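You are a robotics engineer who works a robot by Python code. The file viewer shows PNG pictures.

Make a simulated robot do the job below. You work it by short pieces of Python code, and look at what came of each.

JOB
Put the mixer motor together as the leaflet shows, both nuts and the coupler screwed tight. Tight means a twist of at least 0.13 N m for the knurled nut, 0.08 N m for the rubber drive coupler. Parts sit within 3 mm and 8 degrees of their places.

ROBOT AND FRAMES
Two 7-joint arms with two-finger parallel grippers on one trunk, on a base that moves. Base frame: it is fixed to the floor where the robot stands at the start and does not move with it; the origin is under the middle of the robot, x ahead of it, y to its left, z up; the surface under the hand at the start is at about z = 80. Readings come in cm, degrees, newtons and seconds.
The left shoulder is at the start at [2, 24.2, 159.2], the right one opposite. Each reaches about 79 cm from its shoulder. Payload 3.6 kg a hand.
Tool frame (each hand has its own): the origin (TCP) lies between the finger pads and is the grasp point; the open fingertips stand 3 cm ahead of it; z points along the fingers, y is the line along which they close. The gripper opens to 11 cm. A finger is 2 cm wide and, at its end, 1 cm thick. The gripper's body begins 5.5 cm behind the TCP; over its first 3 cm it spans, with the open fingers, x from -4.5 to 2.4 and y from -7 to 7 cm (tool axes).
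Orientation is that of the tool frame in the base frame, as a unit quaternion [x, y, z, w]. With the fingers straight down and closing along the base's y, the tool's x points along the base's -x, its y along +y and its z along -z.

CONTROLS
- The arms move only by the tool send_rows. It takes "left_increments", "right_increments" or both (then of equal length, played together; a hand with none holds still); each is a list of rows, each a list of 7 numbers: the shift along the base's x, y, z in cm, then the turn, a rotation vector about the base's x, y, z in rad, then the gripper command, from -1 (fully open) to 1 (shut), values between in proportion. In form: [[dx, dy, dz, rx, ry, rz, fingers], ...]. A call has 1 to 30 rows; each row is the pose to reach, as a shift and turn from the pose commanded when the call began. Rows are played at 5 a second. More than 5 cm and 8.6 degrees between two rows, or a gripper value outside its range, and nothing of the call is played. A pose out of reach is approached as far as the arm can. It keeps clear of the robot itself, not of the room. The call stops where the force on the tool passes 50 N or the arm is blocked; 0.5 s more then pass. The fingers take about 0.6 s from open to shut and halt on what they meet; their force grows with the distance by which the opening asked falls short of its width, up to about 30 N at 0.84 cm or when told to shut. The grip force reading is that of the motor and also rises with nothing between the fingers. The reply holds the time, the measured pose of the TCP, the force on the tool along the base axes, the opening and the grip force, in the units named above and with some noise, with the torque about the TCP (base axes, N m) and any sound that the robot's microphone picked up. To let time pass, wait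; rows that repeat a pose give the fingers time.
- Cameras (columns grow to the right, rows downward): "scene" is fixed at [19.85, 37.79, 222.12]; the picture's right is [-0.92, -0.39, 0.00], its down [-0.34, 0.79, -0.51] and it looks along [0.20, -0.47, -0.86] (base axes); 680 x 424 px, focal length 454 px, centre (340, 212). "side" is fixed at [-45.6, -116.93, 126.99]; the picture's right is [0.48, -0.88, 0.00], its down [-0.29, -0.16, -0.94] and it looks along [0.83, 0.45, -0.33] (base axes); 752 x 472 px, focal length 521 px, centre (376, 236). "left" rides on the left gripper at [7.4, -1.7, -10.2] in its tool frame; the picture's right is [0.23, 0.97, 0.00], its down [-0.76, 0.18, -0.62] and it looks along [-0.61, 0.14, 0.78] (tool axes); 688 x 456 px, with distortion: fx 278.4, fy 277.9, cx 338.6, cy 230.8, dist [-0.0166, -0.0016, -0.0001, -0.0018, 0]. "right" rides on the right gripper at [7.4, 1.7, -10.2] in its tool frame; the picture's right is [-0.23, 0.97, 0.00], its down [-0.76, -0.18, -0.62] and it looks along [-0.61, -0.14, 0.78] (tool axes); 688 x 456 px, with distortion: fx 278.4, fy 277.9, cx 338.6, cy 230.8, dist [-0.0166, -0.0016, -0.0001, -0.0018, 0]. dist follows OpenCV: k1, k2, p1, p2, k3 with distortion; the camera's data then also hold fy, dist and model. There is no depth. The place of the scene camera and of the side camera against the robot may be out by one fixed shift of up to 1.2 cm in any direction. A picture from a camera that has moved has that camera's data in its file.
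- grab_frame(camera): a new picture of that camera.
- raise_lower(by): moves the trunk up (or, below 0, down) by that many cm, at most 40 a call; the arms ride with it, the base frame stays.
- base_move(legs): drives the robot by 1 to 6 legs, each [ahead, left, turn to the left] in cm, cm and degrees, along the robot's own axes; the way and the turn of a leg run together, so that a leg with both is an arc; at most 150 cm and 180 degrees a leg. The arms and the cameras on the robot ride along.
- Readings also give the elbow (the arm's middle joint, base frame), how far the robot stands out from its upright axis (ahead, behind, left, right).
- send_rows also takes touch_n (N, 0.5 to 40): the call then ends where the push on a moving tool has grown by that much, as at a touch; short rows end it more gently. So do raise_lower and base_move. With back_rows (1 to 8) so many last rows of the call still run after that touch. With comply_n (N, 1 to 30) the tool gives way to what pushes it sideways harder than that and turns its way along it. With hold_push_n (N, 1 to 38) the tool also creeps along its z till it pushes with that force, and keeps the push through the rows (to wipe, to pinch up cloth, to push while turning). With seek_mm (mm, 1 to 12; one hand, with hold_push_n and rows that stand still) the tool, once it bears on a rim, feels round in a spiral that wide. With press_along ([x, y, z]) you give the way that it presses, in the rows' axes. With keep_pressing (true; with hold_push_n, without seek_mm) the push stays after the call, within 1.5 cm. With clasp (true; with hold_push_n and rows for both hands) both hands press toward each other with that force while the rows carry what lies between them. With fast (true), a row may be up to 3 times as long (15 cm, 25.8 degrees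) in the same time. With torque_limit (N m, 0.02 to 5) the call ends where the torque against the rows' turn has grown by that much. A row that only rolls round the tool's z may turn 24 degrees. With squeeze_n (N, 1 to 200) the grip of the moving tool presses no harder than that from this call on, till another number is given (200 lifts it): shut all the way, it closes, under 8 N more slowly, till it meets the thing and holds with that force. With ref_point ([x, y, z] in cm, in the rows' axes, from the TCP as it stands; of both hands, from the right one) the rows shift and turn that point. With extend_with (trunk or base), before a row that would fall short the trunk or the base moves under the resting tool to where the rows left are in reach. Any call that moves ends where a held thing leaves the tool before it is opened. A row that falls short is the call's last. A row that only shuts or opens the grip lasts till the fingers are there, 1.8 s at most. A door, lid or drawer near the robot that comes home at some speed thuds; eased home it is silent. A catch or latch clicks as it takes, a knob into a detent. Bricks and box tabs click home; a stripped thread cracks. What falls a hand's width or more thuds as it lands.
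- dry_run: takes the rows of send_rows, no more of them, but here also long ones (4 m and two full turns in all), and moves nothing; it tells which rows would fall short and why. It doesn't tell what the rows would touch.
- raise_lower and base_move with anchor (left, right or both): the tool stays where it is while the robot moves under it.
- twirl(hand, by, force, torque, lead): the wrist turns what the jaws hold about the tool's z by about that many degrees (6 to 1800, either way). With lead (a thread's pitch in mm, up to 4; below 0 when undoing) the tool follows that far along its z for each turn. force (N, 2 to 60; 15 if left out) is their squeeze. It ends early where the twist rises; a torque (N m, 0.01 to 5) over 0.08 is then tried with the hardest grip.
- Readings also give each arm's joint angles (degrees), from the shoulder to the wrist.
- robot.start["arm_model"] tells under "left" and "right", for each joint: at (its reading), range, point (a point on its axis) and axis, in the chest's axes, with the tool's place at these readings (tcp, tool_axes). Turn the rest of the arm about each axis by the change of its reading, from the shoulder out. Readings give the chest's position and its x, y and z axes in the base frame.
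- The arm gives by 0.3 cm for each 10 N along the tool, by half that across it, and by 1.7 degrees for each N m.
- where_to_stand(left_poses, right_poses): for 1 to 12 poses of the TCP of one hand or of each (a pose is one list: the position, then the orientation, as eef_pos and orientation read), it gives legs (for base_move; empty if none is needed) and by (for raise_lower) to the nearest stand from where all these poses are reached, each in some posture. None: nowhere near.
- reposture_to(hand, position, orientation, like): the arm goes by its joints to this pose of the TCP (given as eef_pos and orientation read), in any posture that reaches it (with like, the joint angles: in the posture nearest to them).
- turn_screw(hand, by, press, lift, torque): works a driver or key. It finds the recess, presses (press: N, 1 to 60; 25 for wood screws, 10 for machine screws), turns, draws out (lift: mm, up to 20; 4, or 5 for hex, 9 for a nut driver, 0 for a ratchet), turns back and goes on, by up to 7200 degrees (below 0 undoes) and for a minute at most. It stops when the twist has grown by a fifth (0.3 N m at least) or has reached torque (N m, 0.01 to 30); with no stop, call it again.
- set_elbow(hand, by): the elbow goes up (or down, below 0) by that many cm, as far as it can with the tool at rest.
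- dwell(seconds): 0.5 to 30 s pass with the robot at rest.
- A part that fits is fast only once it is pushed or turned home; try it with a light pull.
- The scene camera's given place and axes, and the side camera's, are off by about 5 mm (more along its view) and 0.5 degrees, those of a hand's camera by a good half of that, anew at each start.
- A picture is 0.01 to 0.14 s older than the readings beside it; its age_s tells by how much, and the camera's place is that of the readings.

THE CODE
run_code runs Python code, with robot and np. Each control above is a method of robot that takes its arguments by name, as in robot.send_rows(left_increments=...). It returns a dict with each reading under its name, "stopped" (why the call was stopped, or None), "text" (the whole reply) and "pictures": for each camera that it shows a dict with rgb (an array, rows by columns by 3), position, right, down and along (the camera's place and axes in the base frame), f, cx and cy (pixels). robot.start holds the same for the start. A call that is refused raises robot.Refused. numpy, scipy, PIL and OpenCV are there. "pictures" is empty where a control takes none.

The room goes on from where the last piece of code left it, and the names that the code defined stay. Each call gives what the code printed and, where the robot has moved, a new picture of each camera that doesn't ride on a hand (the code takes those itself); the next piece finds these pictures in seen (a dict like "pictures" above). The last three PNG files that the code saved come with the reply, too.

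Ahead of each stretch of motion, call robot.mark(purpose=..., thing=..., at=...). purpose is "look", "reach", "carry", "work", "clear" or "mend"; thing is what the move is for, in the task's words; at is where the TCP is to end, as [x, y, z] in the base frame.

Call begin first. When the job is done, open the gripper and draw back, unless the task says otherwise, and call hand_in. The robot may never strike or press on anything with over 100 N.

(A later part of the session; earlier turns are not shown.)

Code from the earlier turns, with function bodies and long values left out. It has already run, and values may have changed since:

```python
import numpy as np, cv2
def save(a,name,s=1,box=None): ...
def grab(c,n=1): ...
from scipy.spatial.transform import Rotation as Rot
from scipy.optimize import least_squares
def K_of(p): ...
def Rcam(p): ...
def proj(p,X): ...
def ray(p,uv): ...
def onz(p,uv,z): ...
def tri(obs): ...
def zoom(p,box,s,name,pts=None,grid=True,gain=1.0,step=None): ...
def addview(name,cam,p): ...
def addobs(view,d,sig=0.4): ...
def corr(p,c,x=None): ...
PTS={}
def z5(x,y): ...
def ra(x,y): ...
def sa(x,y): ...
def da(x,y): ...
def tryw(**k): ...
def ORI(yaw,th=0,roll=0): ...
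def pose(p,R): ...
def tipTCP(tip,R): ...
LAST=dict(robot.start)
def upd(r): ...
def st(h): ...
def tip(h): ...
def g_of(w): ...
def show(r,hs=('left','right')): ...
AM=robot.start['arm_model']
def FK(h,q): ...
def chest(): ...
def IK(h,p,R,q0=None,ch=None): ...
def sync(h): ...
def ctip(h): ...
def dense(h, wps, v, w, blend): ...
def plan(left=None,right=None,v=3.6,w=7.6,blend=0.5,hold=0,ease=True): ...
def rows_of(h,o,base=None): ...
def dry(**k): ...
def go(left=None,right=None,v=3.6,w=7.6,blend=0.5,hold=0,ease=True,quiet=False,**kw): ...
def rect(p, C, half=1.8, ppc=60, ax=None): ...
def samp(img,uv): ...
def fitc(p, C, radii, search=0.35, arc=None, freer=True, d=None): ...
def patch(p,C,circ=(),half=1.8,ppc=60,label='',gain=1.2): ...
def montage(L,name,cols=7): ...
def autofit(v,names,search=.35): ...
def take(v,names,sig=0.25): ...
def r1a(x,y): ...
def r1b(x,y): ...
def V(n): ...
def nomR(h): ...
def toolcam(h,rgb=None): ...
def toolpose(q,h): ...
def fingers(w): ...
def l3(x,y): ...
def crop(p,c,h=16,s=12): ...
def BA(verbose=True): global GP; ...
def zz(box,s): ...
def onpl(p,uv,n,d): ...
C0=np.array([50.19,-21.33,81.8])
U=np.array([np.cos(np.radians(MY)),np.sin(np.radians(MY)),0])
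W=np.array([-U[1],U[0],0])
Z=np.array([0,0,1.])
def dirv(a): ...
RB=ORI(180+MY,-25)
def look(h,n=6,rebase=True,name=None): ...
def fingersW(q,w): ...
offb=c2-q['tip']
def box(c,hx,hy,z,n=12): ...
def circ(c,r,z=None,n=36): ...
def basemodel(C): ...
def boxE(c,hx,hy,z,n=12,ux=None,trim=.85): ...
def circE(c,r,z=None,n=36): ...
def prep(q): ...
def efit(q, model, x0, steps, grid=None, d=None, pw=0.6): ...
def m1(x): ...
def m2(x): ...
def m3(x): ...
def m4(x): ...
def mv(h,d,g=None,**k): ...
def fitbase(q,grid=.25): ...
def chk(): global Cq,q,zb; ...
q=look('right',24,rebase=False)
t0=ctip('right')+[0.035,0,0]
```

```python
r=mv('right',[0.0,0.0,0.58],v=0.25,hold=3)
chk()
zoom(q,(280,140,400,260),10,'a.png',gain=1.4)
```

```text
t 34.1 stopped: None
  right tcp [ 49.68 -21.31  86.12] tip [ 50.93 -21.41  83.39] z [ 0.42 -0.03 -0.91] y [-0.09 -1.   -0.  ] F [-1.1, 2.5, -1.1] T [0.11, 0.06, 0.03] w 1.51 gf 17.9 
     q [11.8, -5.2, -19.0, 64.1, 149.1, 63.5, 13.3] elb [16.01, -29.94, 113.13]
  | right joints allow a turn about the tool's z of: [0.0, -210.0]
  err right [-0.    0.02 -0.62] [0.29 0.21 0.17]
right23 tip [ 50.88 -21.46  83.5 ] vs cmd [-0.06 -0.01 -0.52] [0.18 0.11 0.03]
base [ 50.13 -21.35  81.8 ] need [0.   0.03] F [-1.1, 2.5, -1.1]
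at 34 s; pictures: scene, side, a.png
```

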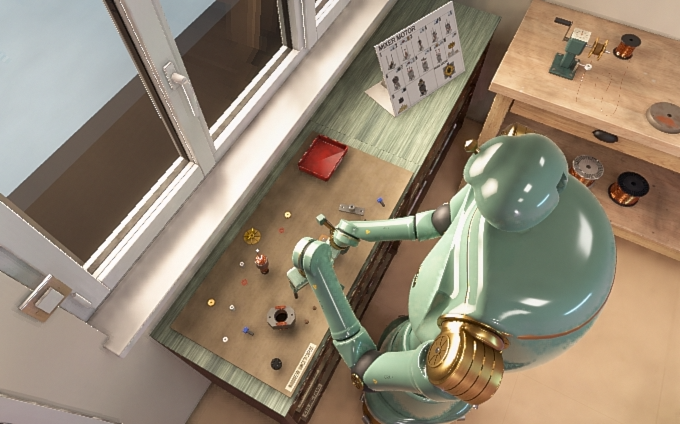

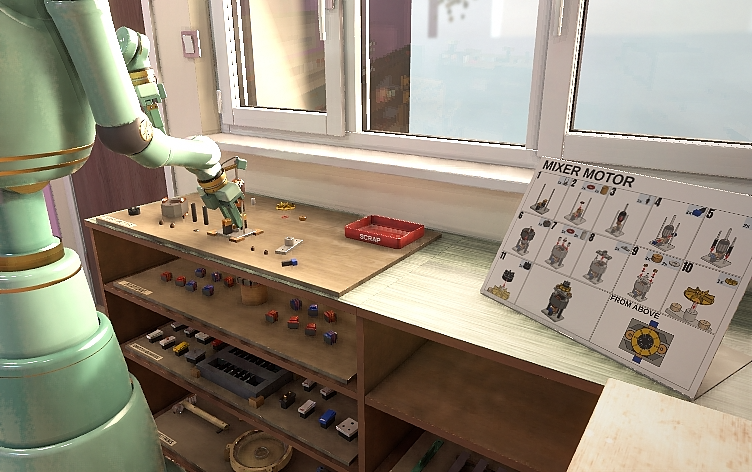

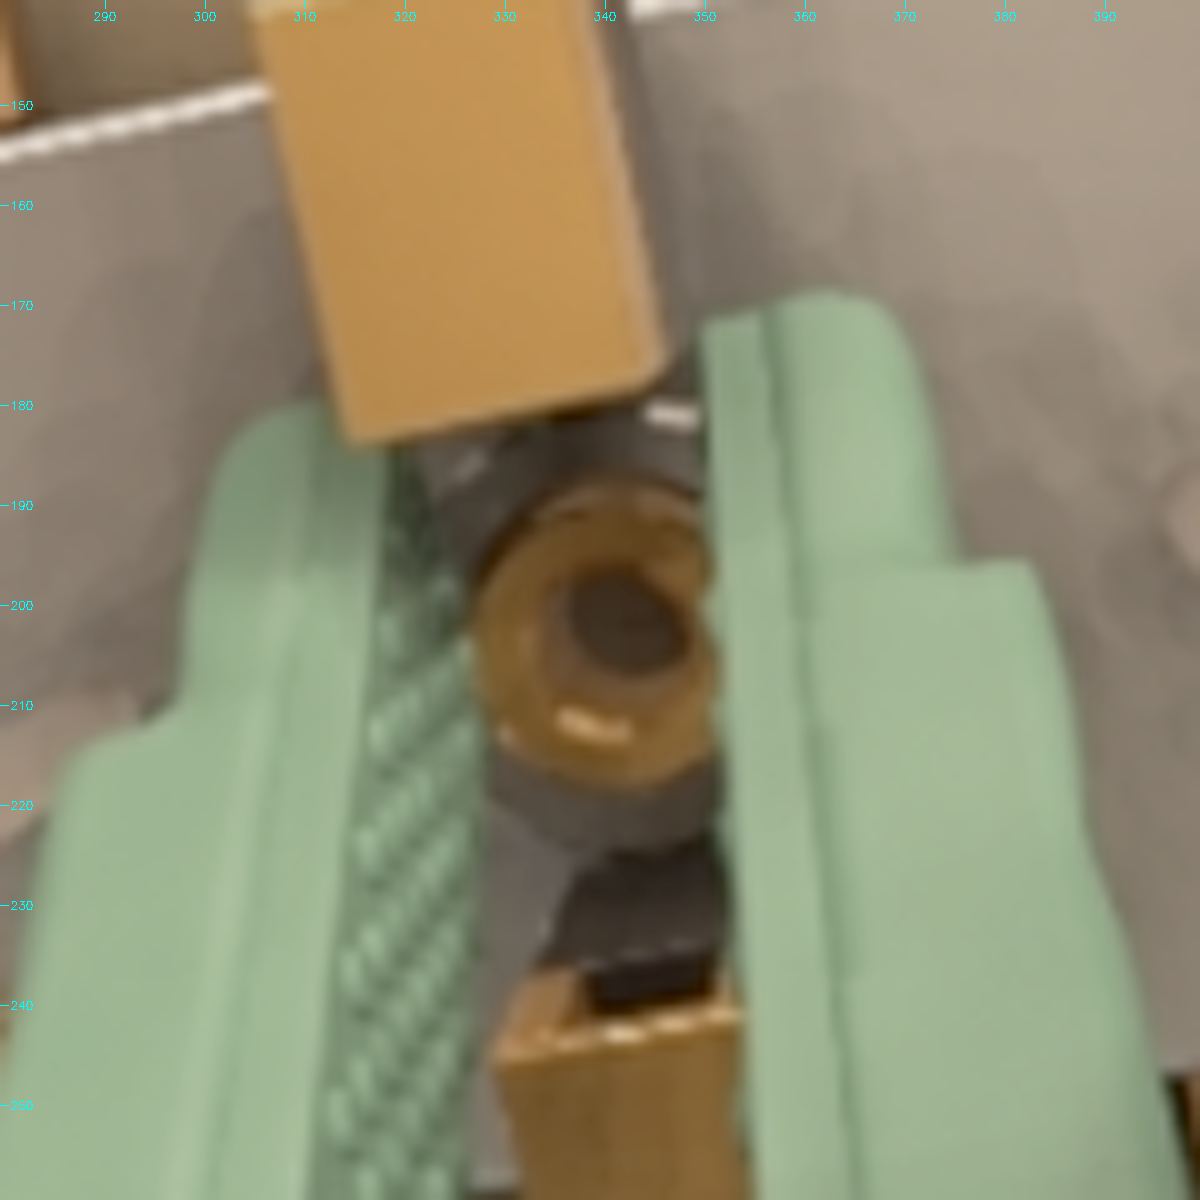

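```python
def chest_at(dz):
    # rough trunk model, refined as readings come in
    t=np.array(sorted(TR)); bx=np.interp(dz,t,[TR[k][0] for k in t]); pt=np.interp(dz,t,[TR[k][1] for k in t])
    return np.array([5.15+bx,-9.8,159.2+dz]),Rot.from_euler('y',pt).as_matrix()
TR={0:(0,0),-16:(.35,.02),-40:(2.5,.07),-50:(5.5,.13),-60:(11,.25),-70:(20,.45)}
def IKsw(h,p,R,ch,q0,ze):
    cp,cR=ch; rg=np.array(AM[h]['range'])
    def f(q):
        a,b,pts=FK(h,q); return np.r_[cR@a+cp-p,30*Rot.from_matrix(cR@b@R.T).as_rotvec(),0.001*(q-q0),0.05*(q[1]-ze)]
    s=least_squares(f,np.clip(q0,rg[:,0]+1.1,rg[:,1]-1.1),bounds=(rg[:,0]+1,rg[:,1]-1))
    return s.x,np.linalg.norm(s.fun[:6]),cR@FK(h,s.x)[2][3]+cp
def segd(a,b,X):
    t=np.clip((X-a)@(b-a)/((b-a)@(b-a)),0,1); return np.linalg.norm(X-(a+t*(b-a)))
RODS=[C0+3.4*W+12.9*Z,C0-3.4*W+12.9*Z]
for nm,t_,R,dz in (('redA',[68.1,-23.5,81.1],ORI(185,0),-50),('place',[50,-21.3,83.6],ORI(175,-18),-35),('place50',[50,-21.3,83.6],ORI(175,-18),-50),('hover',[61,-24,100],ORI(185,0),-40)):
    for br,q0 in (('B',np.array([40,10,0,60,140,110,-40.])),('A',np.array([40,10,0,60,50,-110,-140.]))):
        for ze in (0,20,40,60):
            qq,e,el=IKsw('right',tipTCP(t_,R),R,chest_at(dz),q0,ze); wr_=np.array(t_)-22*R[:,2]
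            print(nm,br,ze,qq.round(0),round(e,2),el.round(0),'clear',round(min(segd(el,wr_,X) for X in RODS),1))
```

```text
redA B 0 [ 69.  -0. -27.  50. 152. 138. -37.] 0.0 [ 41. -33.  97.] clear 6.4
redA B 20 [ 71.   3. -35.  51. 163. 135. -31.] 0.11 [ 42. -34.  97.] clear 7.4
redA B 40 [ 71.   4. -35.  52. 163. 136. -31.] 0.23 [ 42. -34.  97.] clear 7.4
redA B 60 [ 71.   4. -35.  53. 163. 136. -31.] 0.35 [ 42. -34.  97.] clear 7.4
redA A 0 [  69.   -0.  -27.   50.   77. -138. -111.] 0.0 [ 41. -33.  97.] clear 6.4
redA A 20 [  91.   14.  -89.   51.  118. -104. -115.] 0.05 [ 43. -39. 105.] clear 12.9
redA A 40 [  91.   14.  -90.   52.  118. -103. -115.] 0.21 [ 43. -39. 106.] clear 13.0
redA A 60 [  91.   15.  -90.   53.  118. -102. -115.] 0.37 [ 43. -39. 106.] clear 13.1
place B 0 [ 17.  -0. -25. 104. 132. 126. -15.] 0.0 [ 19. -33.  94.] clear 12.5
place B 20 [ 32.  20. -49. 104. 159. 119.  15.] 0.0 [ 25. -43.  99.] clear 12.5
place B 40 [ 34.  22. -53. 105. 163. 118.  19.] 0.09 [ 26. -43.  99.] clear 12.5
place B 60 [ 34.  22. -53. 105. 163. 118.  19.] 0.18 [ 26. -44.  99.] clear 12.5
place A 0 [  17.   -0.  -25.  104.   41. -126. -107.] 0.0 [ 19. -33.  94.] clear 12.5
place A 20 [  32.   20.  -49.  104.   61. -119.  -84.] 0.0 [ 25. -43.  99.] clear 12.5
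place A 40 [ 63.  31. -89. 104.  72. -95. -68.] 0.05 [ 34. -48. 110.] clear 12.5
place A 60 [ 63.  31. -90. 105.  72. -95. -68.] 0.15 [ 34. -48. 110.] clear 12.5
place50 B 0 [ 55.  24. -53. 123. 149. 163.  -1.] 0.12 [ 35. -45.  90.] clear 10.8
place50 B 20 [ 55.  25. -53. 123. 149. 163.  -0.] 0.02 [ 35. -45.  91.] clear 10.8
place50 B 40 [ 59.  27. -57. 123. 163. 152.  13.] 0.05 [ 36. -46.  92.] clear 11.0
place50 B 60 [ 59.  28. -57. 124. 163. 152.  13.] 0.14 [ 36. -46.  92.] clear 11.0
place50 A 0 [  55.   24.  -53.  123.  116. -163.  -34.] 0.12 [ 35. -45.  90.] clear 10.8
place50 A 20 [  55.   25.  -53.  123.  116. -163.  -34.] 0.02 [ 35. -45.  91.] clear 10.8
place50 A 40 [  89.   35.  -89.  123.  100. -111.  -51.] 0.03 [ 40. -49. 105.] clear 12.2
place50 A 60 [  89.   35.  -90.  124.  100. -111.  -51.] 0.14 [ 39. -50. 105.] clear 12.2
hover B 0 [ 73.  13. -44.  70. 159. 163. -39.] 0.08 [ 39. -39. 110.] clear 21.7
hover B 20 [ 74.  13. -45.  70. 163. 161. -36.] 0.03 [ 39. -39. 110.] clear 21.9
hover B 40 [ 74.  14. -45.  71. 163. 161. -36.] 0.14 [ 39. -39. 110.] clear 22.0
hover B 60 [ 74.  14. -45.  71. 163. 161. -36.] 0.24 [ 39. -39. 110.] clear 22.0
hover A 0 [  73.   13.  -44.   70.  126. -163.  -72.] 0.08 [ 39. -39. 110.] clear 21.7
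hover A 20 [  84.   20.  -65.   70.  123. -135.  -89.] 0.0 [ 40. -42. 115.] clear 25.1
hover A 40 [  97.   23.  -90.   71.  129. -113. -100.] 0.11 [ 39. -43. 121.] clear 27.8
hover A 60 [  97.   23.  -90.   71.  129. -112. -100.] 0.23 [ 39. -44. 121.] clear 27.8
at 34 s; pictures: none, as the robot has not moved
```

```python
robot.mark(purpose="clear",thing="bronze bush",at=[46,-23,101])
r=go(right=[(None,None,g_of(2.3))],ease=False,hold=1,quiet=True)
t0=ctip('right')
r=go(right=[(t0-0.1*U+1.0*Z,None,None),(t0-0.4*U+4*Z,None,None),([47.5,-23,98.5],ORI(178,-25),g_of(3.4))],v=2.8,blend=0.4)
q=look('right'); ql=look('left')
Cq,s,M=fitbase(q); print(Cq,s)
Cl,s,M=fitbase(ql); print(Cl,s)
L=[]
for qq,Cc in((q,Cq),(ql,Cl)):
    for z in (83.3,83.45,83.6):
        c,rs,s=fitc(qq,np.r_[Cc[:2],z],[.41,.76],search=.2); print(z,c-Cc,rs,s); L.append(patch(qq,c,[(c,rs)],half=2,ppc=100))
montage(L,'a.png',3)
for nm,t_,R,dz in (('rotor',[66.5,-7.8,89],ORI(-25,30),-35),('ins',[50,-21.3,90],ORI(-95,30),-35),('nutB',[76.9,8.9,81.2],ORI(0,0),-60)):
    for br,q0 in (('cur',np.array(LAST['left_joint angles'])),('oth',np.array([40,10,-30,80,140,110,100.]))):
        for ze in (0,20,40):
            qq,e,el=IKsw('left',tipTCP(t_,R),R,chest_at(dz),q0,ze); print(nm,br,ze,qq.round(0),round(e,2),el.round(0))
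```

```text
t 37.2 stopped: None
  right tcp [ 46.21 -22.98 101.11] tip [ 47.48 -23.03  98.39] z [ 0.42 -0.02 -0.91] y [-0.03 -1.    0.  ] F [-0.5, -0.5, -0.2] T [0.0, -0.02, 0.01] w 3.41 gf 0.1 
     q [5.5, 4.3, -24.7, 105.9, 141.9, 103.7, -5.5] elb [12.99, -34.93, 112.33]
  | right joints allow a turn about the tool's z of: [20.0, -200.0]
  err right [-0.02 -0.02 -0.11] [-0.03 -0.07 -0.  ]
right24 tip [ 47.45 -23.09  98.5 ] vs cmd [-0.05 -0.09 -0.  ] [-0.05 -0.11  0.07]
left25 tip [ 46.08  -1.83 106.14] vs cmd [0.08 0.17 0.14] [-0.07  0.03  0.14]
[ 50.11 -21.41  81.8 ] 10.152938842773438
[ 50.23 -21.29  81.8 ] 12.070966720581055
83.3 [ 0.01 -0.03  1.5 ] [0.38 0.81] 12.708494312402332
83.45 [ 0.   -0.04  1.65] [0.38 0.8 ] 12.714273809675712
83.6 [-0.01 -0.06  1.8 ] [0.38 0.8 ] 12.718909007634094
83.3 [ 0.03 -0.06  1.5 ] [0.41 0.73] 15.566362771568414
83.45 [-0.02  0.04  1.65] [0.4  0.73] 15.573504149774028
83.6 [-0.08  0.13  1.8 ] [0.4  0.73] 15.58137617539316
rotor cur 0 [ 48.   0. -38.  68.  47. -89.  37.] 0.0 [ 33.  13. 103.]
rotor cur 20 [ 74.  13. -89.  68.  73. -64.  56.] 0.04 [ 38.  19. 114.]
rotor cur 40 [ 75.  14. -90.  69.  73. -64.  56.] 0.16 [ 38.  19. 114.]
rotor oth 0 [ 44.  -7. -25.  68. 163.  92. 155.] 0.03 [ 31.   9. 102.]
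rotor oth 20 [ 44.  -7. -26.  69. 163.  92. 155.] 0.13 [ 31.   9. 102.]
rotor oth 40 [ 43.  -6. -26.  69. 163.  93. 155.] 0.23 [ 31.  10. 102.]
ins cur 0 [ 51.  -0. -55.  76.  87. -97.  -9.] 0.0 [ 33.  12. 104.]
ins cur 20 [ 73.   7. -89.  76. 104. -66. -12.] 0.07 [ 39.  16. 113.]
ins cur 40 [ 73.   8. -90.  77. 104. -66. -12.] 0.18 [ 39.  16. 113.]
ins oth 0 [ 35. -19. -24.  76. 163. 122.  79.] 0.08 [ 27.   3. 101.]
ins oth 20 [ 35. -19. -24.  77. 163. 122.  80.] 0.17 [ 27.   3. 101.]
ins oth 40 [ 35. -18. -24.  77. 163. 122.  80.] 0.25 [ 27.   3. 101.]
nutB cur 0 [  94.    0.  -20.   32.   77. -142.   67.] 0.0 [49. 13. 96.]
nutB cur 20 [ 108.   11.  -89.   34.  129. -116.   61.] 0.13 [ 49.  17. 101.]
nutB cur 40 [ 109.   12.  -90.   36.  129. -115.   62.] 0.36 [ 49.  18. 101.]
nutB oth 0 [ 94.  -0. -20.  32. 146. 142. 136.] 0.0 [49. 13. 96.]
nutB oth 20 [ 95.   4. -34.  34. 163. 139. 142.] 0.16 [49. 15. 96.]
nutB oth 40 [ 95.   5. -35.  36. 163. 140. 142.] 0.33 [49. 15. 96.]
at 37 s; pictures: scene, side, a.png
```

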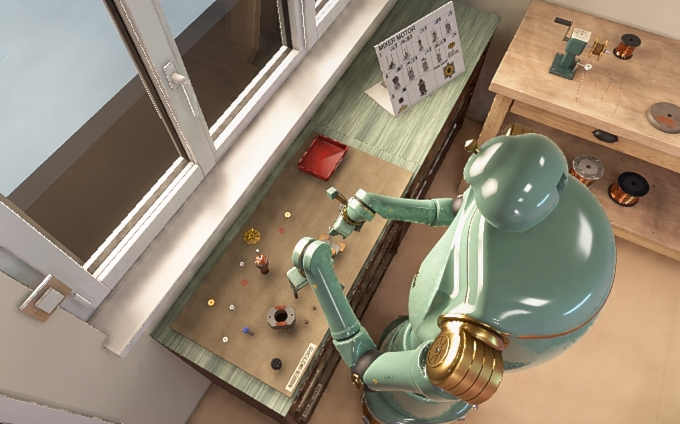

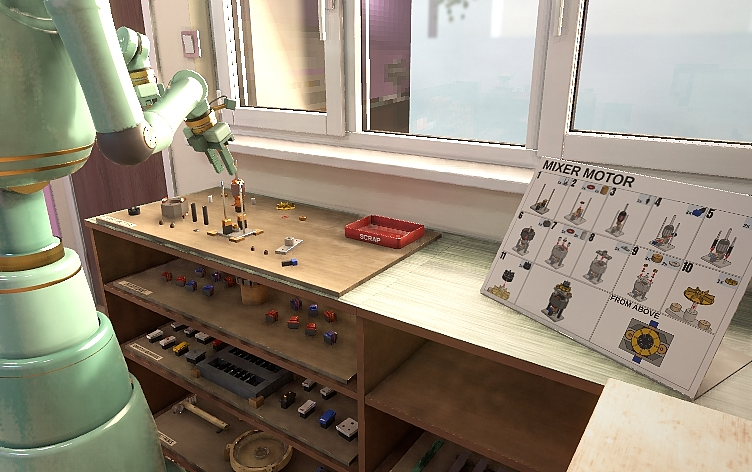

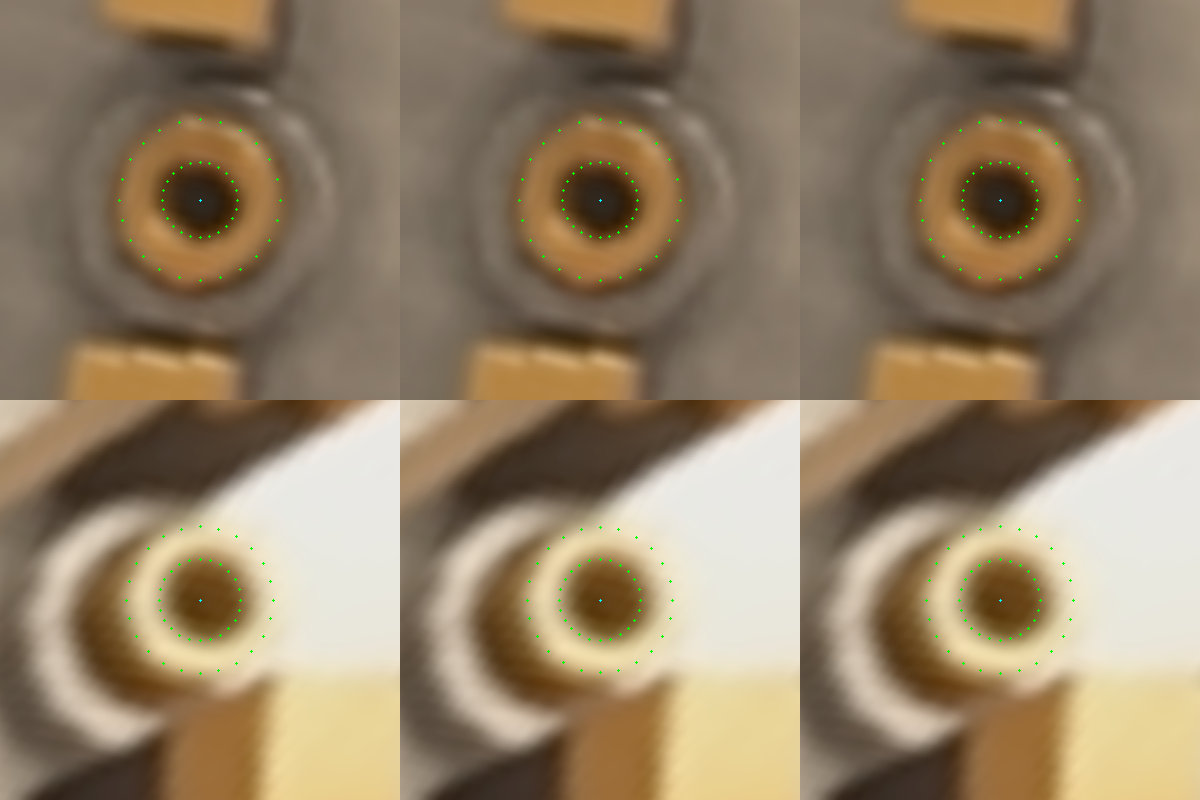

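```python
def IKj(h,p,R,ch,q0,j,val):
    cp,cR=ch; rg=np.array(AM[h]['range']); q0=np.array(q0,float)
    def f(q):
        a,b,pts=FK(h,q); return np.r_[cR@a+cp-p,30*Rot.from_matrix(cR@b@R.T).as_rotvec(),0.001*(q-q0),0.05*(q[j]-val)]
    s=least_squares(f,np.clip(q0,rg[:,0]+1.1,rg[:,1]-1.1),bounds=(rg[:,0]+1,rg[:,1]-1))
    return s.x,np.linalg.norm(s.fun[:6]),cR@FK(h,s.x)[2][3]+cp
RH=ORI(182,-10); th_=np.array([61.5,-25,100.])
qt,e,el=IKj('right',tipTCP(th_,RH),RH,chest(),[40,20,-60,60,60,-100,-100],2,-65); print(qt,e,el)
q0=np.array(LAST['right_joint angles']); cp,cR=chest()
for s in np.linspace(0,1,11):
    a,b,pts=FK('right',q0+(qt-q0)*s); a=cR@a+cp;b=cR@b; print(round(s,1),a+3*b[:,2],b[:,2],cR@pts[5]+cp)
RL=ORI(-25,35); tl=np.array([66.5,-7.76,91])-5*dirv(-25)
dry(left=[(tl,RL,g_of(7))])
for dz in(-16,-35,-50):
    print(IKj('left',tipTCP(tl,RL),RL,chest_at(dz),LAST['left_joint angles'],2,-45))
```

```text
[  56.21   16.72  -64.99   58.88   75.68  -89.92 -117.52] 0.00012807590650209887 [ 33.49 -40.3  126.54]
0.0 [ 47.51 -23.03  98.39] [ 0.42 -0.02 -0.91] [ 38.16 -22.71 118.3 ]
0.1 [ 55.69 -24.22 103.1 ] [ 0.71 -0.13 -0.69] [ 39.98 -21.4  118.24]
0.2 [ 61.9  -22.71 109.64] [ 0.92 -0.11 -0.39] [ 41.76 -20.35 118.19]
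0.3 [ 65.42 -18.49 116.06] [ 0.99  0.05 -0.09] [ 43.54 -19.61 118.14]
0.4 [ 66.18 -12.49 120.4 ] [0.95 0.31 0.1 ] [ 45.36 -19.21 118.13]
0.5 [ 64.84  -6.35 121.26] [0.8  0.58 0.14] [ 47.23 -19.18 118.2 ]
0.6 [ 62.52  -2.05 118.34] [ 0.61  0.8  -0.  ] [ 49.19 -19.55 118.4 ]
0.7 [ 60.45  -1.34 112.59] [ 0.42  0.86 -0.28] [ 51.24 -20.33 118.78]
0.8 [ 59.54  -5.22 106.  ] [ 0.28  0.74 -0.61] [ 53.36 -21.53 119.41]
0.9 [ 60.04 -13.55 101.07] [ 0.2   0.44 -0.88] [ 55.52 -23.14 120.35]
1.0 [ 61.5 -25.  100. ] [ 0.17  0.01 -0.98] [ 57.67 -25.14 121.66]
9 rows; every row is in reach
(array([ 35.51,   1.73, -45.  ,  49.71,  31.64, -48.16,  23.49]), np.float64(0.0008220100411963145), array([ 26.8 ,  13.26, 118.56]))
(array([ 42.72,  12.33, -44.99,  90.48,  51.36, -92.1 ,  48.97]), np.float64(0.0002749335806038011), array([ 30.34,  19.02, 101.49]))
(array([  61.71,   15.05,  -44.97,  106.33,   78.89, -122.7 ,   74.57]), np.float64(0.00010597623914925788), array([38.69, 20.49, 92.73]))
at 37 s; pictures: scene, side
```

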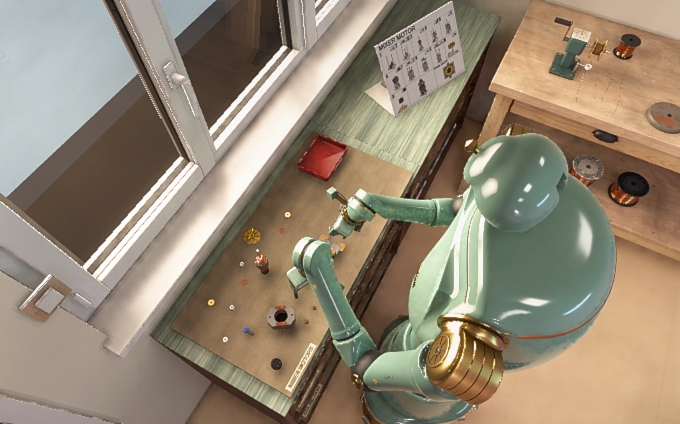

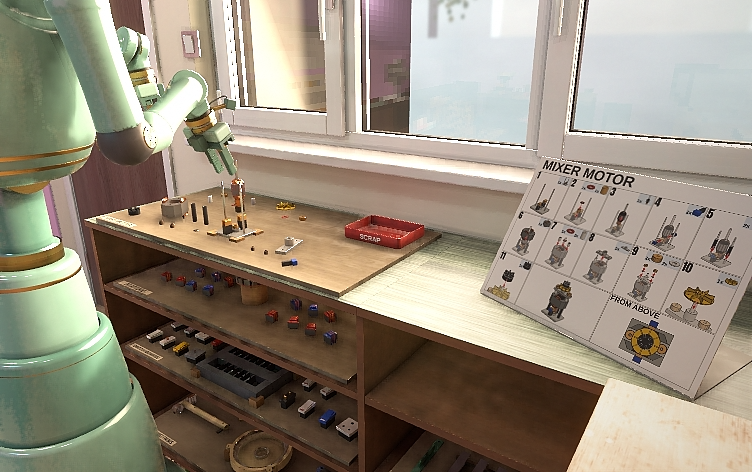

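```python
robot.mark(purpose="reach",thing="red washer",at=[68.1,-23.5,84.1])
th_=np.array([61.5,-27,101.])
qt,e,el=IKj('right',tipTCP(th_,RH),RH,chest(),qt,2,-60); print(qt,e,el)
ps=pose(tipTCP(th_,RH),RH)
try:
    r=upd(robot.reposture_to(hand='right',position=ps[:3],orientation=ps[3:],like=[float(v) for v in qt])); sync('right'); show(r)
except robot.Refused as ex: print('refused',ex)
```

```text
[  54.43   19.02  -60.     61.91   75.14  -93.62 -118.35] 2.5006585203409332e-05 [ 32.84 -41.63 126.11]
t 41.5 stopped: None
  left tcp [ 45.6   -1.69 109.1 ] tip [ 46.05  -1.96 106.15] z [ 0.15 -0.09 -0.98] y [ 0.5   0.87 -0.  ] F [-0.4, 0.2, -0.5] T [-0.02, 0.0, -0.03] w 8.03 gf 0.0 
     q [23.8, 5.0, -32.5, 105.6, 75.1, -145.1, 66.2] elb [21.85, 15.65, 115.11]
  right tcp [ 60.98 -27.   104.05] tip [ 61.49 -27.   101.09] z [ 0.17  0.   -0.99] y [ 0.03 -1.    0.  ] F [0.4, 0.0, -0.1] T [0.01, -0.03, -0.04] w 3.41 gf 0.2 
     q [54.5, 18.8, -60.0, 61.7, 75.1, -93.9, -118.1] elb [33.02, -41.47, 126.04]
at 42 s; pictures: scene, side
```

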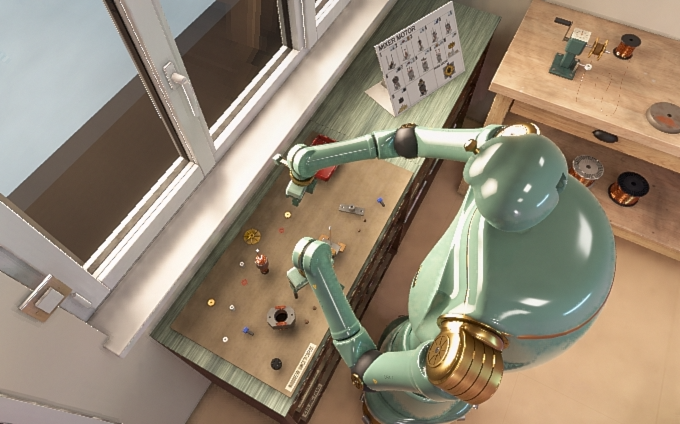

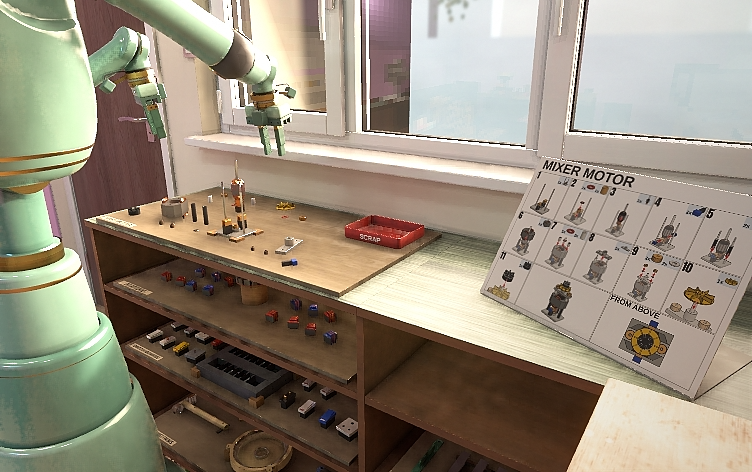

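```python
robot.mark(purpose="reach",thing="red washer",at=[68.1,-23.5,84.1])
r=go(left=[([56,-3,100],ORI(-27,28),g_of(7.5)),(tl+[0,0,1],RL,g_of(7))],right=[([62.5,-25.5,99.5],ORI(183,-10),g_of(3.2))])
r=upd(robot.raise_lower(by=-20,anchor="both")); show(r); print(chest(),r['stands out'],r['trunk travel left (down, up)'])
```

```text
t 44.6 stopped: None
  left tcp [60.38 -5.11 94.41] tip [61.95 -5.84 91.96] z [ 0.52 -0.24 -0.82] y [0.43 0.9  0.  ] F [0.4, 0.5, -0.4] T [-0.04, -0.02, 0.0] w 7.04 gf 0.0 
     q [34.1, 1.7, -42.7, 53.7, 31.0, -51.9, 23.7] elb [26.1, 13.42, 118.06]
  right tcp [ 61.97 -25.51 102.24] tip [ 62.49 -25.48  99.29] z [ 0.17  0.01 -0.98] y [ 0.05 -1.   -0.  ] F [-0.1, 0.8, 0.6] T [0.0, 0.01, -0.01] w 3.29 gf 0.1 
     q [55.2, 14.4, -60.6, 54.0, 72.7, -89.2, -123.1] elb [33.35, -39.1, 125.9]
  | left joints allow a turn about the tool's z of: [270.0, -90.0]
  | right joints allow a turn about the tool's z of: [330.0, -50.0]
  err left [-0.03 -0.19 -0.05] [ 0.02 -0.2  -0.18]
  err right [-0.01  0.02 -0.21] [0.07 0.02 0.11]
t 48.3 stopped: None
  left tcp [60.4  -5.15 94.45] tip [61.97 -5.88 92.  ] z [ 0.52 -0.24 -0.82] y [0.43 0.9  0.  ] F [-0.3, 0.3, 0.7] T [0.0, -0.01, 0.0] w 7.04 gf 0.1 
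     q [37.6, 3.5, -32.1, 96.4, 46.9, -104.0, 43.7] elb [29.38, 14.76, 98.01]
  right tcp [ 62.01 -25.44 102.3 ] tip [ 62.53 -25.41  99.35] z [ 0.17  0.01 -0.98] y [ 0.05 -1.   -0.  ] F [-0.5, 0.1, 1.0] T [0.0, 0.0, -0.01] w 3.29 gf 0.1 
     q [73.4, 25.5, -57.7, 84.4, 103.6, -126.5, -90.9] elb [38.32, -44.77, 113.34]
(array([  9.  ,  -9.82, 123.37]), array([[ 0.99, -0.  ,  0.11],
       [ 0.  ,  1.  ,  0.  ],
       [-0.11,  0.  ,  0.99]])) [65.0, 31.8, 30.8, 43.2] [-34.4, 41.9]
at 48 s; pictures: scene, side
```

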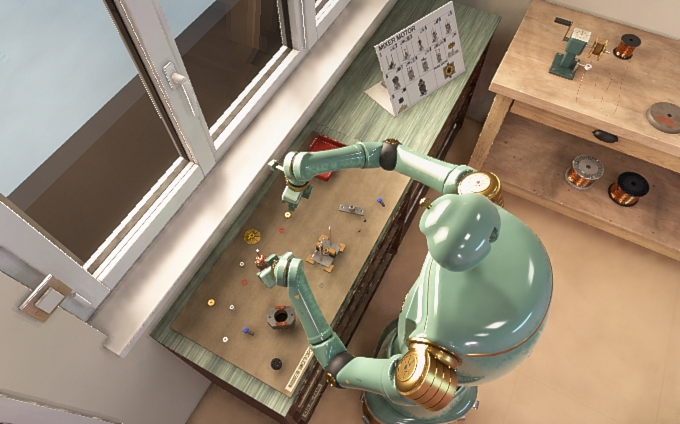

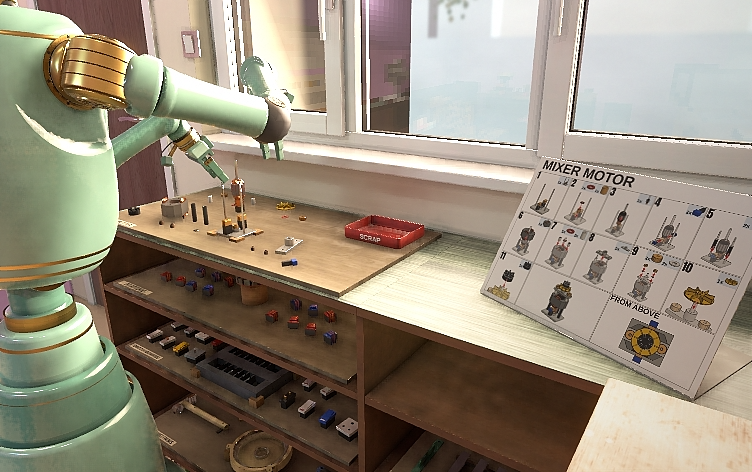

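```python
TR={0:(0,0),-16:(.35,.02),-35.8:(3.85,.11)}
ql=look('left'); qr=look('right')
r=upd(robot.raise_lower(by=-8,anchor="left")); sync('right'); show(r); print(chest(),r['stands out'])
RW=ORI(185,0)
tw=np.array([68.12,-23.48,81.1])
wp=[(tw+[-1.5,-0.5,6],ORI(185,-3),None),(tw+[0,0,1.6],RW,g_of(3.0))]
d=dry(right=wp)
if 'every row is in reach' in d['text']:
    r=go(right=wp,v=2.6)
    q=look('right',10)
    c,rs,s=fitc(q,PTS['redA'],[.42,.9]); print(c,rs,s)
    zoom(q,(290,130,400,240),10,'a.png',gain=1.3,pts=proj(q,np.r_[circ(c,rs[0]),circ(c,rs[1])])); save(q['rgb'],'b.png',2)
```

```text
left26 tip [62.08 -5.88 91.94] vs cmd [ 0.11 -0.23 -0.06] [ 0.06 -0.08 -0.19]
right27 tip [ 62.4  -25.58  99.51] vs cmd [-0.1  -0.08  0.01] [ 0.06 -0.06 -0.  ]
t 50.1 stopped: None
  left tcp [60.37 -5.2  94.47] tip [61.93 -5.94 92.02] z [ 0.52 -0.25 -0.82] y [ 0.43  0.9  -0.  ] F [0.5, 0.6, 0.4] T [0.01, 0.01, -0.03] w 7.04 gf 0.0 
     q [44.4, -3.1, -25.9, 107.6, 58.1, -130.4, 55.1] elb [32.9, 11.57, 90.57]
  right tcp [ 61.92 -25.57  94.44] tip [ 62.43 -25.53  91.48] z [ 0.17  0.01 -0.99] y [ 0.05 -1.   -0.01] F [-0.1, 0.6, 1.0] T [0.0, 0.01, 0.0] w 3.29 gf 0.0 
     q [84.4, 31.8, -69.7, 92.2, 108.3, -117.6, -87.9] elb [40.63, -47.94, 107.9]
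(array([ 11.5 ,  -9.75, 115.06]), array([[ 0.98, -0.  ,  0.18],
       [ 0.  ,  1.  ,  0.  ],
       [-0.18,  0.  ,  0.98]])) [65.0, 31.8, 29.9, 45.7]
6 rows; every row is in reach
t 51.8 stopped: None
  right tcp [ 68.31 -23.61  85.8 ] tip [ 68.32 -23.6   82.8 ] z [ 0.  0. -1.] y [ 0.09 -1.   -0.  ] F [-0.1, -0.3, 0.7] T [0.01, -0.01, 0.02] w 2.98 gf 0.0 
     q [80.9, 12.8, -68.0, 52.2, 100.4, -111.1, -113.5] elb [43.33, -38.13, 105.41]
  | right joints allow a turn about the tool's z of: [290.0, -60.0]
  err right [ 0.19 -0.13  0.1 ] [ 0.12 -0.22  0.16]
right28 tip [ 68.17 -23.49  82.87] vs cmd [ 0.05 -0.01  0.17] [ 0.17 -0.28  0.05]
[ 67.95 -23.41  81.24] [0.4  0.94] 6.629225845782288
at 52 s; pictures: scene, side, a.png, b.png
```

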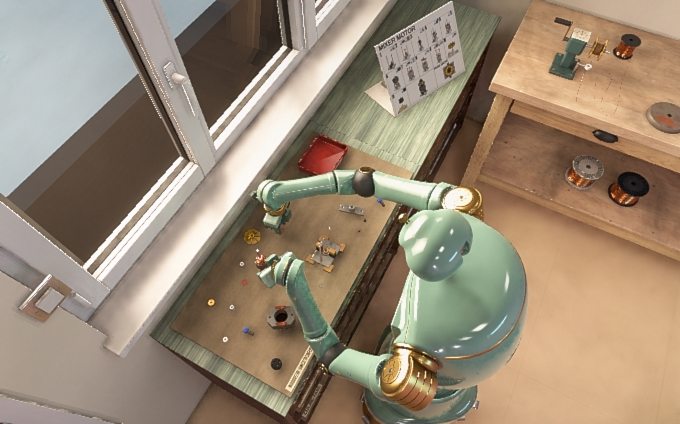

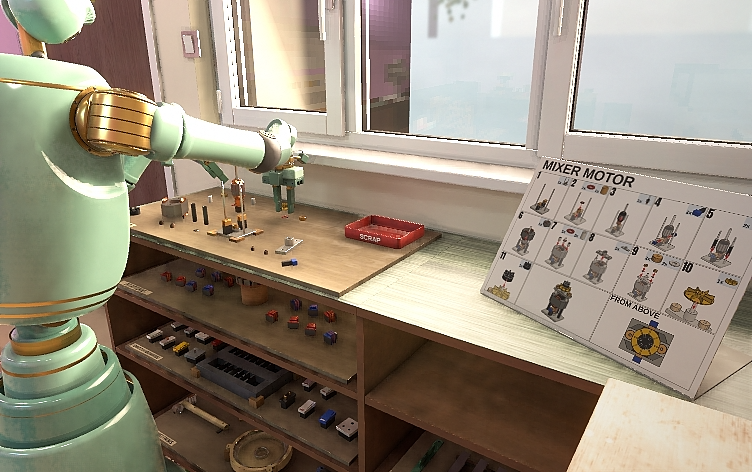

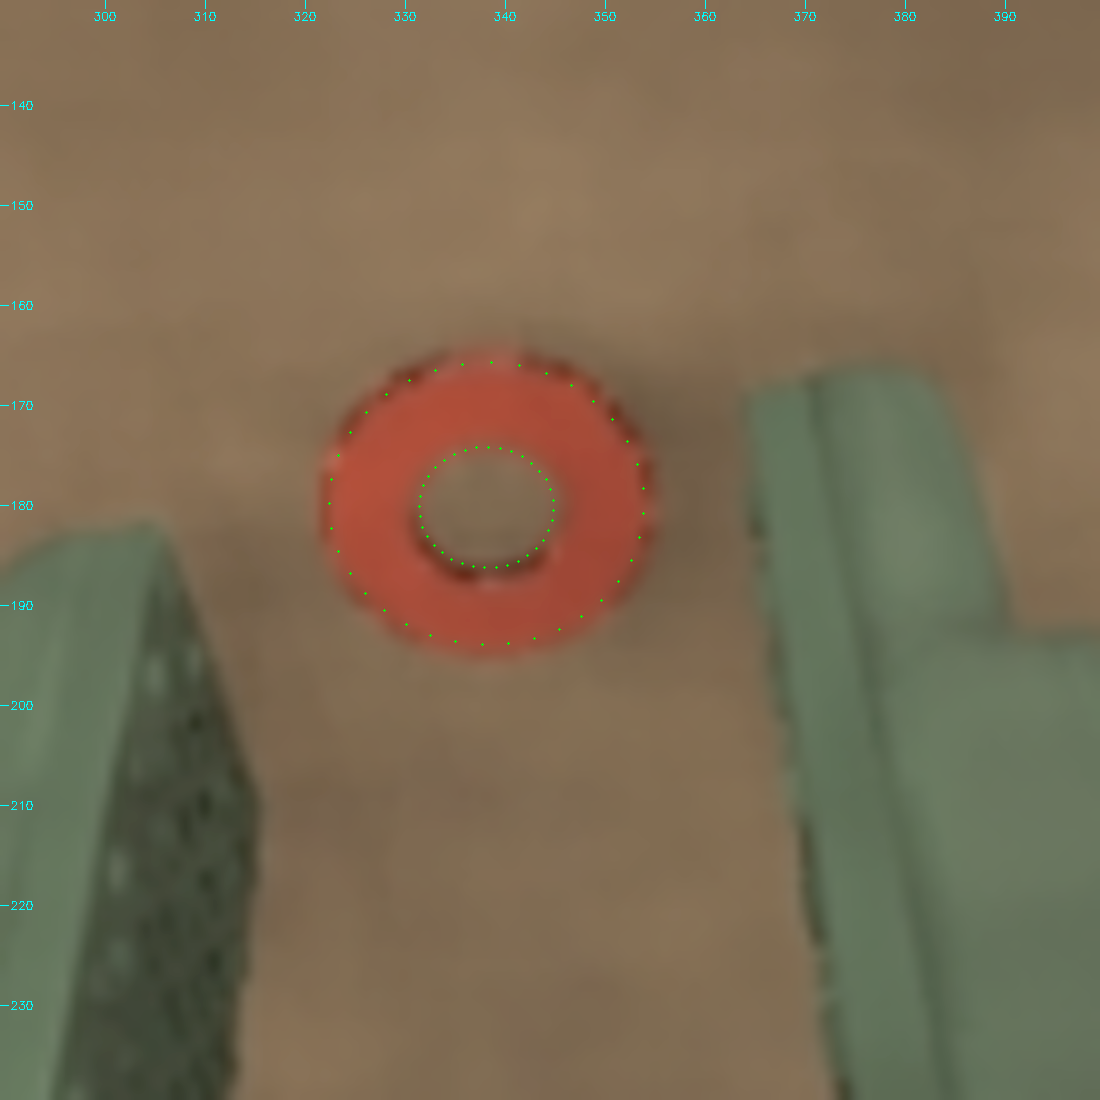

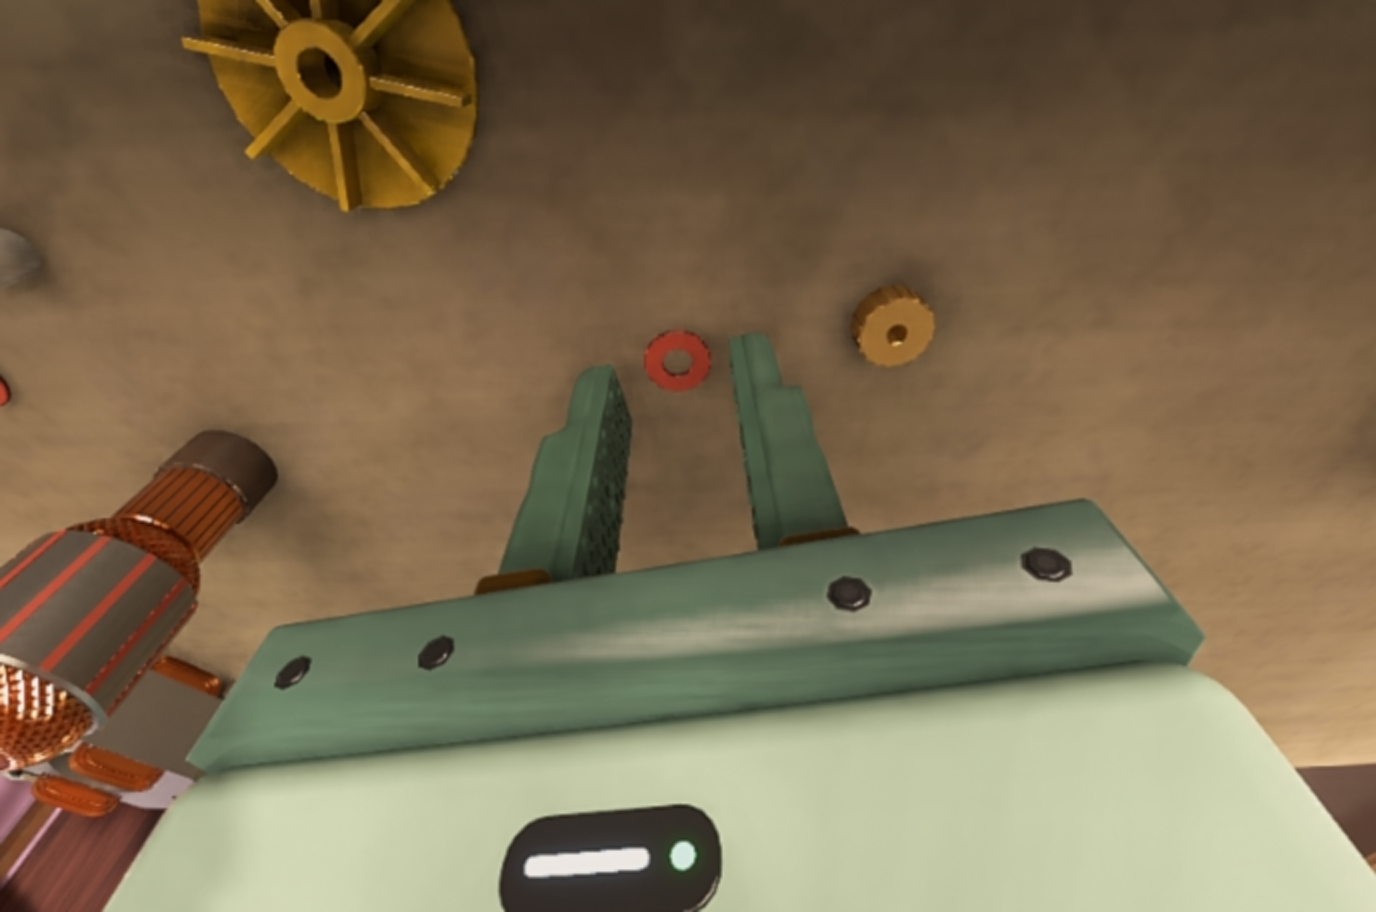

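```python
TR[-44.1]=(6.35,.18)
c=c-np.array([0.02,0,0])
tg=np.r_[(c-0.45*q['R'][:,0])[:2],81.07]
r=go(right=[(tg+0.5*Z,RW,g_of(2.7))],v=0.8,quiet=True)
r=go(right=[(tg-0.3*Z,RW,None)],v=0.1,touch_n=2,ease=False)
q=look('right')
c1,rs,s=fitc(q,PTS['redA'],[.42,.97]); print(c1,rs,q['R'].T@(c1-q['tip']))
zoom(q,(290,130,400,240),10,'a.png',gain=1.3)
```

```text
t 54.5 stopped: stopped in row 5 (right hand): the force on the tool changed by as much as was asked; the commanded pose now lies on the row's line, as far along as the tool got
  right tcp [ 67.6  -23.42  84.25] tip [ 67.61 -23.41  81.25] z [ 0.  0. -1.] y [ 0.09 -1.   -0.  ] F [0.2, 0.0, 0.1] T [-0.04, -0.04, -0.05] w 2.74 gf 0.0 
     q [79.0, 13.7, -68.3, 54.4, 99.0, -109.7, -113.0] elb [42.96, -38.3, 104.29]
  | right joints allow a turn about the tool's z of: [290.0, -60.0]
  | stopped in row 5 (right hand): the force on the tool changed by as much as was asked; the commanded pose now lies on the row's line, as far along as the tool got
  err right [0. 0. 0.] [0. 0. 0.]
right29 tip [ 67.54 -23.44  81.34] vs cmd [-0.07 -0.02  0.09] [-0.07 -0.1  -0.16]
[ 68.09 -23.45  81.24] [0.41 0.98] [0.54 0.06 0.1 ]
at 55 s; pictures: scene, side, a.png
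```

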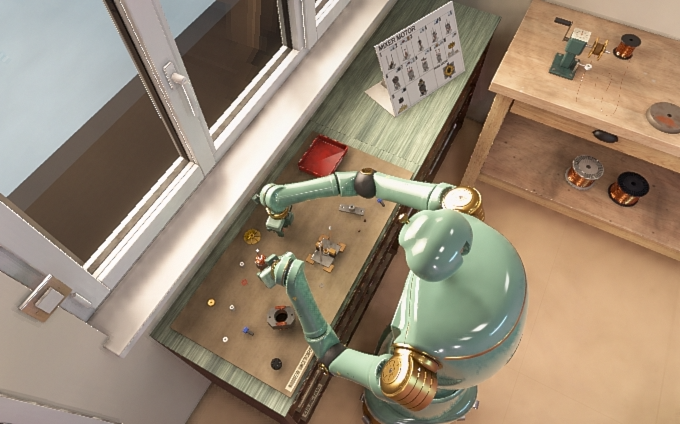

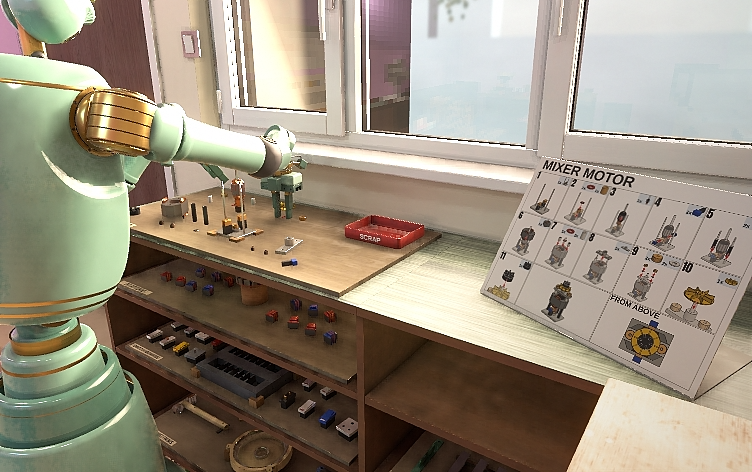

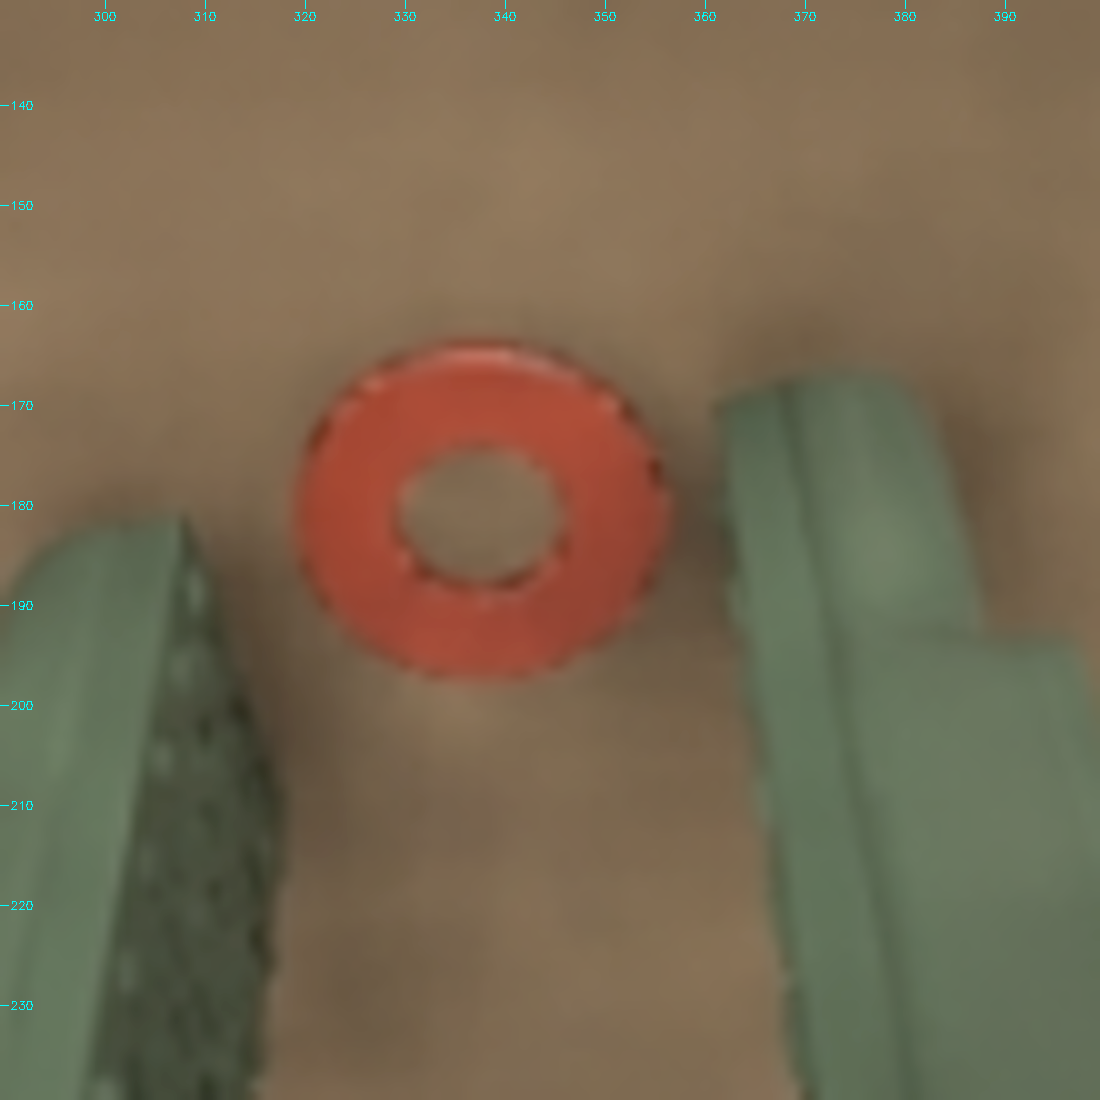

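```python
r=mv('right',[0,0,-0.1],v=0.1,hold=2,ease=False)
```

```text
t 55.2 stopped: None
  right tcp [ 67.59 -23.44  84.19] tip [ 67.61 -23.44  81.19] z [ 0.01  0.   -1.  ] y [ 0.09 -1.    0.  ] F [0.7, 0.2, 3.3] T [-0.05, 0.05, 0.03] w 2.74 gf 0.1 
     q [78.9, 13.7, -68.4, 54.5, 98.9, -109.6, -112.9] elb [42.96, -38.3, 104.29]
  | right joints allow a turn about the tool's z of: [290.0, -60.0]
  err right [ 0.06  0.   -0.05] [-0.09 -0.09  0.05]
at 55 s; pictures: scene, side
```

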